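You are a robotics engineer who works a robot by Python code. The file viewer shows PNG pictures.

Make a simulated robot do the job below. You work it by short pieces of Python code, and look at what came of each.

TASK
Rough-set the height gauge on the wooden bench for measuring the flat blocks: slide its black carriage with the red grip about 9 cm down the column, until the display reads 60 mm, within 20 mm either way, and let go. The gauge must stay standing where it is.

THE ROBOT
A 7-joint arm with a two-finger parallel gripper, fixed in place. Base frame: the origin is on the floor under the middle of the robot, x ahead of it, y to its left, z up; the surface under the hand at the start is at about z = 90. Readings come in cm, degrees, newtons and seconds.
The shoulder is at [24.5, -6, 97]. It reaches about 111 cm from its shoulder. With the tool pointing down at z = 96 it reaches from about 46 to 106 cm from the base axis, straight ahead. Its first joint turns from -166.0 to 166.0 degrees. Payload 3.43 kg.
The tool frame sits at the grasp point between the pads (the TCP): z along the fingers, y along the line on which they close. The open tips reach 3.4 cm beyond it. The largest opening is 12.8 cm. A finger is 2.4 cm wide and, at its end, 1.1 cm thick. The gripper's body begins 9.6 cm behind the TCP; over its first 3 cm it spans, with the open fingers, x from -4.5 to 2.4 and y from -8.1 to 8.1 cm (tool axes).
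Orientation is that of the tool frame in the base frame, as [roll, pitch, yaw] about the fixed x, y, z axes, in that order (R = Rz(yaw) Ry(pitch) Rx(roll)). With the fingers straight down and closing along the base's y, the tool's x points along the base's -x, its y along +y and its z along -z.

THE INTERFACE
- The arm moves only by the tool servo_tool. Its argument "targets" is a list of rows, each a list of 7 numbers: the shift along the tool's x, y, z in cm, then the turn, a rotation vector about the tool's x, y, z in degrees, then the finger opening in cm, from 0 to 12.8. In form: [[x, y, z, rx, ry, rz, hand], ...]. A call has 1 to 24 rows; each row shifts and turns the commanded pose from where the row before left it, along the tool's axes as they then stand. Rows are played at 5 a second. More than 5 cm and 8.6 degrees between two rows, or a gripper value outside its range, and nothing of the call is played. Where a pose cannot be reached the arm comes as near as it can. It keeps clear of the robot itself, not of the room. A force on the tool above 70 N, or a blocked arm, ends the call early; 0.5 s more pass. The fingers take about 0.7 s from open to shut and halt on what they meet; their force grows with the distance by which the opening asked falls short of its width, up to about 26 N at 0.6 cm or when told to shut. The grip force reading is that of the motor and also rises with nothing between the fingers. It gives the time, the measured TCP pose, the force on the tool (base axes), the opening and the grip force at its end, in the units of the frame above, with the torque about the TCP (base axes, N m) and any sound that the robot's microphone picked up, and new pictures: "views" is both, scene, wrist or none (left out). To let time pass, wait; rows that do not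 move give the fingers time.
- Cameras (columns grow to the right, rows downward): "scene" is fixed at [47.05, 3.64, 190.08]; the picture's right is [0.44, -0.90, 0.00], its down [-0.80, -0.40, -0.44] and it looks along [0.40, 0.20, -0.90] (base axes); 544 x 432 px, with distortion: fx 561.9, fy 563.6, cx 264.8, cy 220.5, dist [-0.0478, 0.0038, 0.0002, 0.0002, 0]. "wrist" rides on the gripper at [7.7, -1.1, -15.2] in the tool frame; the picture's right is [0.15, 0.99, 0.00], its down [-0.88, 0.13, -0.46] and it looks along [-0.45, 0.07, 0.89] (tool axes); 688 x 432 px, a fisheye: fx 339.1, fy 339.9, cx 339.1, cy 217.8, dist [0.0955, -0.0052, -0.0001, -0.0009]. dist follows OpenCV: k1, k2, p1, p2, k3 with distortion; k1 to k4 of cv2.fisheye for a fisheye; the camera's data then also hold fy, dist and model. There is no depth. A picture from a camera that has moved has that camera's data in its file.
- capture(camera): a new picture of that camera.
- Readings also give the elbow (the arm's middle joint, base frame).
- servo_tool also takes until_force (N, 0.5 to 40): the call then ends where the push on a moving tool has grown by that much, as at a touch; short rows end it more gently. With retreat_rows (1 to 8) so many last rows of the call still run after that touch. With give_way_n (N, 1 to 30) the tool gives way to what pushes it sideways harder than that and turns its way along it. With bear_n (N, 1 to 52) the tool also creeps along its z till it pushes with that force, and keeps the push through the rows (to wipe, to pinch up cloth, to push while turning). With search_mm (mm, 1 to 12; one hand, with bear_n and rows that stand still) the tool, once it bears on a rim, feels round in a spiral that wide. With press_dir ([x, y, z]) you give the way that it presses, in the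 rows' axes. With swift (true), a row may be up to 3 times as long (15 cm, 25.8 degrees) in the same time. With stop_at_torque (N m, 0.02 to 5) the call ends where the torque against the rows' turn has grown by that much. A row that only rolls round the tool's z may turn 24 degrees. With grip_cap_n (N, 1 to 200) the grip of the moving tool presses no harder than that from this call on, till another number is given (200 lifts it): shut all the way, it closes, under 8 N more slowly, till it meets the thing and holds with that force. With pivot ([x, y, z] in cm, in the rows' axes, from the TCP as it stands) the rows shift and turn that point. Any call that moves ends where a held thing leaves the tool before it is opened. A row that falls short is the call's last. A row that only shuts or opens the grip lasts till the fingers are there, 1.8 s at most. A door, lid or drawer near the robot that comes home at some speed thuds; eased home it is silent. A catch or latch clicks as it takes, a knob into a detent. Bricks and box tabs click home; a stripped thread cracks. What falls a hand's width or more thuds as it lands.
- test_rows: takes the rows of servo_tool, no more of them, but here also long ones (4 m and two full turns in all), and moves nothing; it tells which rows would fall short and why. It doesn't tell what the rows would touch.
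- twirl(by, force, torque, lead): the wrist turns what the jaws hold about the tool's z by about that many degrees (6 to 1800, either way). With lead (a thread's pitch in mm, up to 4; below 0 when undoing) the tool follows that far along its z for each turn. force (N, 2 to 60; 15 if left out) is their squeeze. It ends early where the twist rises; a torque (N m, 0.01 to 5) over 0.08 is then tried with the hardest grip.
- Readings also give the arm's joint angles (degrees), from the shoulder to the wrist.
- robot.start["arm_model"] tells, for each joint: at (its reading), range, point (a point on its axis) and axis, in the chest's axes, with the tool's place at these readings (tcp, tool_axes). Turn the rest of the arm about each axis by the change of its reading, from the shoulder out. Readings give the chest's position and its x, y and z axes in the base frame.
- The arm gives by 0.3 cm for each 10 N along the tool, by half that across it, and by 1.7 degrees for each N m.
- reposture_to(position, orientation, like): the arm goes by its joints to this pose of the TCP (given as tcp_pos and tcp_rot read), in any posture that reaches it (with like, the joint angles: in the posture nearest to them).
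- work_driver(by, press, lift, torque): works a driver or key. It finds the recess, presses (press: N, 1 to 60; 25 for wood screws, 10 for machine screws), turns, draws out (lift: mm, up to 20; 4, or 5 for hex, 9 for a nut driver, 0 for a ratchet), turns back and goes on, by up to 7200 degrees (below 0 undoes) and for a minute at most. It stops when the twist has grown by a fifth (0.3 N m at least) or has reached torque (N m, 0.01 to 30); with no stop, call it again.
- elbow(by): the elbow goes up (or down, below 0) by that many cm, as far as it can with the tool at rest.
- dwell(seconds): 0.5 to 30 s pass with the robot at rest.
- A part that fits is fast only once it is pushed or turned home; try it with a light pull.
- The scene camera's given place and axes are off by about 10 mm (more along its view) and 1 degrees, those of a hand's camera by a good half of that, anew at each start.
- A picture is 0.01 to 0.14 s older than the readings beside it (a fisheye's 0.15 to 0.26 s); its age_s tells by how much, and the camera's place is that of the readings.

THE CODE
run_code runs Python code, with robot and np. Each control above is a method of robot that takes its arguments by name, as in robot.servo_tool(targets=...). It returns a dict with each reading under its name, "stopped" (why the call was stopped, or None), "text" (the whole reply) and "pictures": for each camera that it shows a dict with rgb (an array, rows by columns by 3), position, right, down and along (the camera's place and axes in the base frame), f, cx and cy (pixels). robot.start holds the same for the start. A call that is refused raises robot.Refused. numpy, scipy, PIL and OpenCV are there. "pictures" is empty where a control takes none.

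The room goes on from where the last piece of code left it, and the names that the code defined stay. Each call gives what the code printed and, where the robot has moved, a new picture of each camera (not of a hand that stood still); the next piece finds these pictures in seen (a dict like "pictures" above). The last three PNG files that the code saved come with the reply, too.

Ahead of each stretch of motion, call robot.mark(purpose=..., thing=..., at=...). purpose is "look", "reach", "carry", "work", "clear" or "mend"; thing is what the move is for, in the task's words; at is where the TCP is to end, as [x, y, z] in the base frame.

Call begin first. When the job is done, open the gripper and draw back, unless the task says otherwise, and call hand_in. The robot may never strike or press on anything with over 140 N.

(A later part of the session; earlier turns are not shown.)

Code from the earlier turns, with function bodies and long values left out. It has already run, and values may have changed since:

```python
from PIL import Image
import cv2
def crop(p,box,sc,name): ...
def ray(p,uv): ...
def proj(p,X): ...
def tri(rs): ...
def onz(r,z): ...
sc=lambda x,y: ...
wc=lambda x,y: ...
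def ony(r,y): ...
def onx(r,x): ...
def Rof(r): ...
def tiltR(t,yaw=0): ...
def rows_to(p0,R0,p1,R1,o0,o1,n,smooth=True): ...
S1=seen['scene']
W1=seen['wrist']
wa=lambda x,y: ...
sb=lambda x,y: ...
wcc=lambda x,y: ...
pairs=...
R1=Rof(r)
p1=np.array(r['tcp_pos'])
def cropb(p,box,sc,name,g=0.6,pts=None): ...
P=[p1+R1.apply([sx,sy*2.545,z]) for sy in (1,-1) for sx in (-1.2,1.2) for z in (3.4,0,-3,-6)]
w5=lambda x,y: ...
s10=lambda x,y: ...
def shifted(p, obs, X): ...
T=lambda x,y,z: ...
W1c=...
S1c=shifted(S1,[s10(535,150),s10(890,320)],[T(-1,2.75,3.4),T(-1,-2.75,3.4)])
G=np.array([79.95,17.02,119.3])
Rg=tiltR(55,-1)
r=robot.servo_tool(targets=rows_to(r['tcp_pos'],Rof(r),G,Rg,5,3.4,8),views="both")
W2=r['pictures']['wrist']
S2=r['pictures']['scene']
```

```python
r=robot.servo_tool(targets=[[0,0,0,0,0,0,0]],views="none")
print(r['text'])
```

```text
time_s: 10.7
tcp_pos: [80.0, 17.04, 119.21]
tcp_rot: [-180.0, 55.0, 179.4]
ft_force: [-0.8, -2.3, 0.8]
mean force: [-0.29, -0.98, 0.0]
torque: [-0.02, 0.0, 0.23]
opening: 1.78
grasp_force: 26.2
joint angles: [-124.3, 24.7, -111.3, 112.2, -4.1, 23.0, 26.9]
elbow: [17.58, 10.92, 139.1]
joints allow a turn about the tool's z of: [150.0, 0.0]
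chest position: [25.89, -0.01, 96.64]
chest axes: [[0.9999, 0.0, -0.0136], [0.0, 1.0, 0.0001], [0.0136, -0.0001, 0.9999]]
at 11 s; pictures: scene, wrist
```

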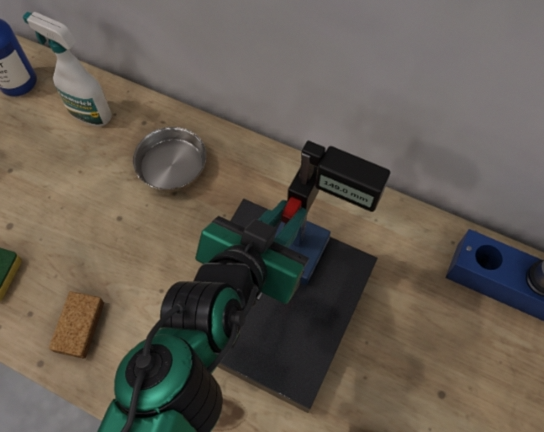

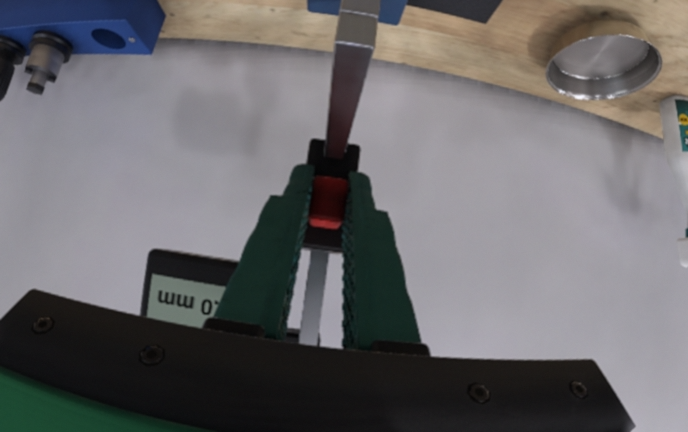

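```python
p=np.array(r['tcp_pos']);R=Rof(r)
E=p+[0,0,-9.0]
robot.mark(purpose="work",thing="black carriage with the red grip",at=[float(v) for v in E])
w=np.array([.4,.8]+[1]*17+[.8,.4]);w=w/w.sum()
d=R.inv().apply(E-p)
r=robot.servo_tool(targets=[[*map(float,d*k),0,0,0,0] for k in w],until_force=22,views="both")
print(r['text'])
cropb(r['pictures']['scene'],(240,130,400,300),6,'a.png',g=0.8)
```

```text
time_s: 15.2
tcp_pos: [79.92, 16.97, 110.07]
tcp_rot: [179.9, 55.1, 179.5]
ft_force: [-5.5, -1.8, 2.0]
torque: [0.08, 0.08, 0.42]
opening: 1.78
grasp_force: 26.8
joint angles: [-118.2, 22.7, -98.6, 121.6, 2.3, 10.6, 28.8]
elbow: [20.23, 11.03, 139.52]
joints allow a turn about the tool's z of: [140.0, -10.0]
chest position: [25.75, 0.09, 96.64]
chest axes: [[0.9999, 0.0, -0.0134], [0.0, 1.0, 0.0], [0.0134, 0.0, 0.9999]]
at 15 s; pictures: scene, wrist, a.png
```

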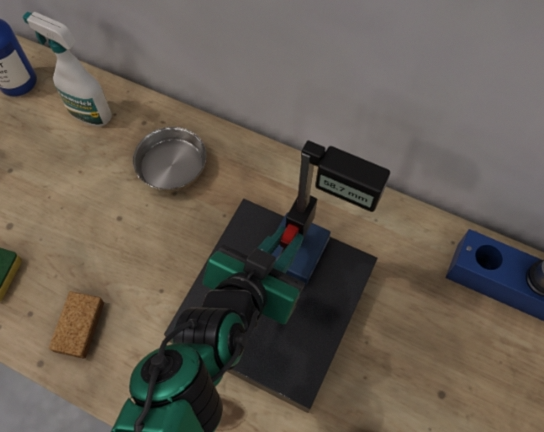

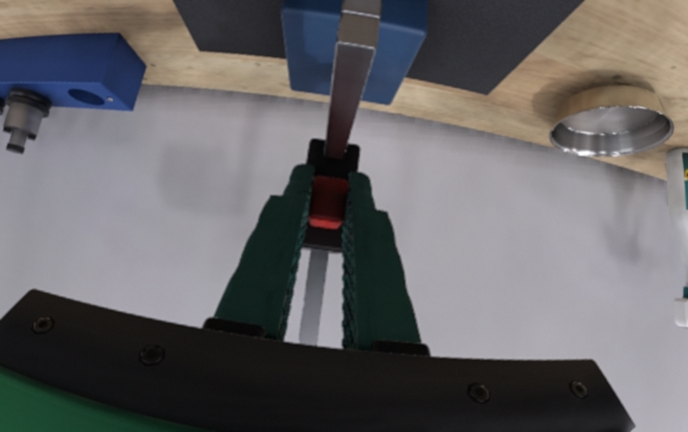

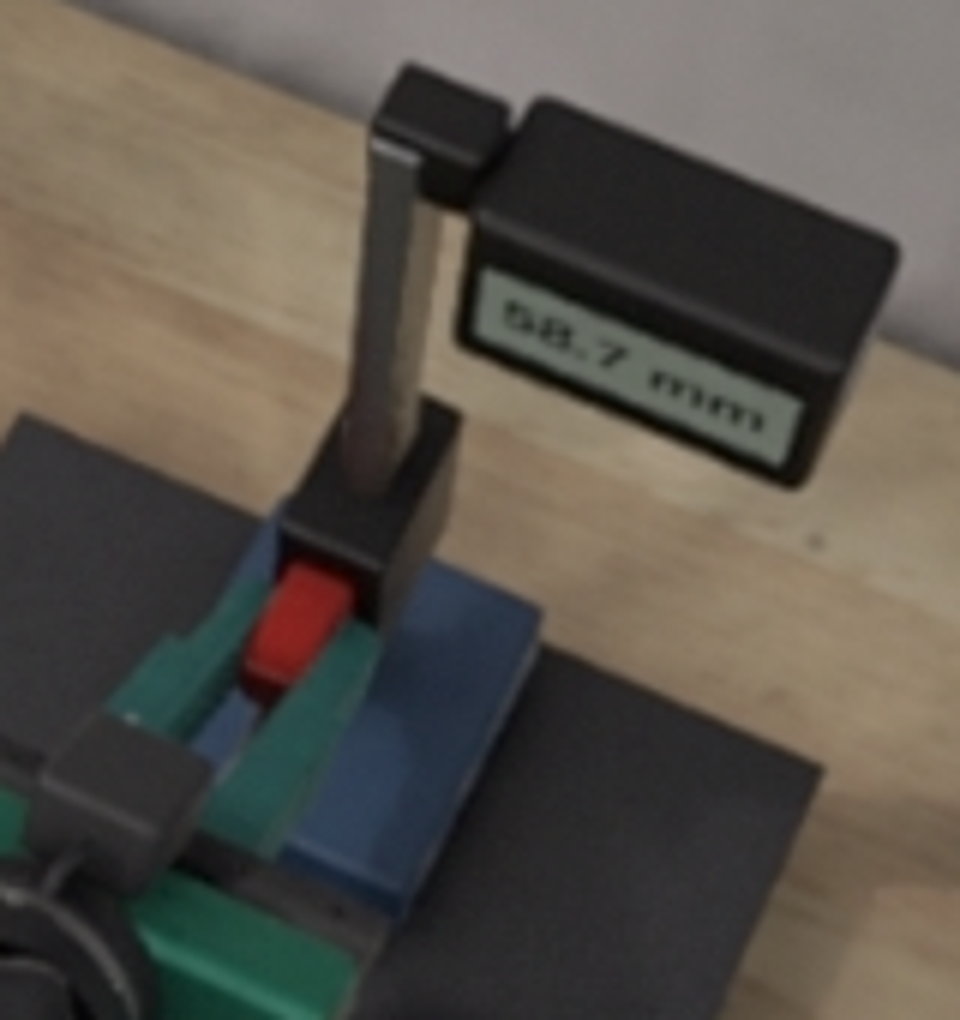

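```python
p=np.array(r['tcp_pos']);R=Rof(r)
B=p+R.apply([0,0,-14])
rows=[[0,0,0,0,0,0,4.5]]+rows_to(p,R,B,R,4.5,8,8)
t=robot.test_rows(targets=rows)['text'];print(t)
if 'every row is in reach' in t:
    robot.mark(purpose="clear",thing="red grip of the carriage",at=[float(v) for v in B])
    r=robot.servo_tool(targets=rows,views="both")
    print(r['text'])
    cropb(r['pictures']['scene'],(230,130,410,320),6,'a.png',g=0.8)
```

```text
every row is in reach
time_s: 18.2
tcp_pos: [68.58, 17.08, 118.12]
tcp_rot: [179.9, 55.3, 179.3]
ft_force: [-0.4, -0.7, -0.6]
torque: [0.01, -0.02, -0.05]
opening: 7.91
grasp_force: 0.0
joint angles: [-148.5, 33.6, -129.7, 123.6, -3.5, 25.6, 30.1]
elbow: [6.6, 8.73, 136.3]
joints allow a turn about the tool's z of: [140.0, -100.0]
chest position: [25.77, 0.09, 96.64]
chest axes: [[0.9999, 0.0, -0.0136], [0.0, 1.0, 0.0], [0.0136, 0.0, 0.9999]]
at 18 s; pictures: scene, wrist, a.png
```

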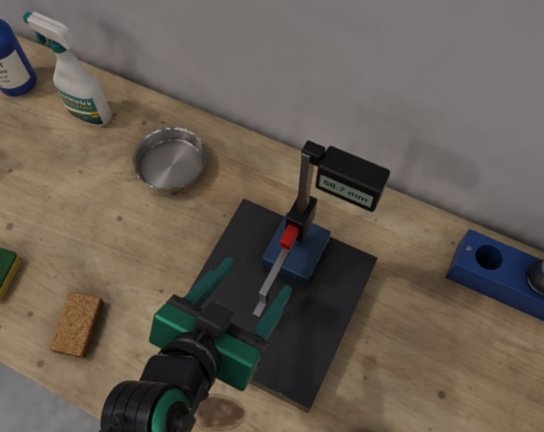

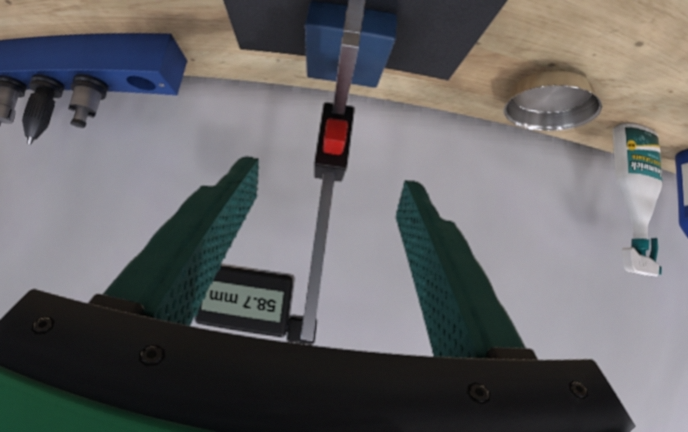

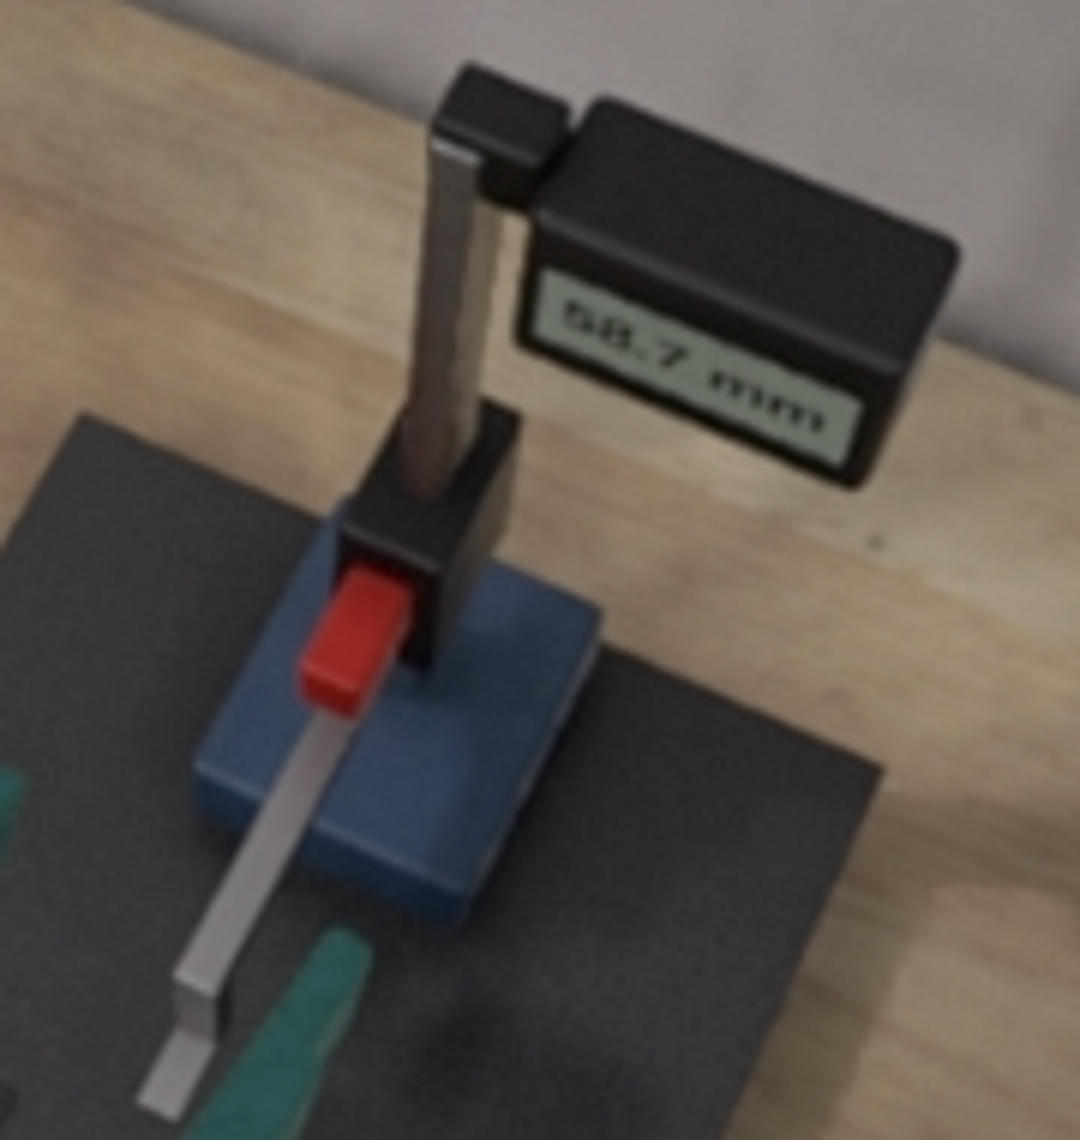

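Request:
hand_in()

```text
Handed in.
```

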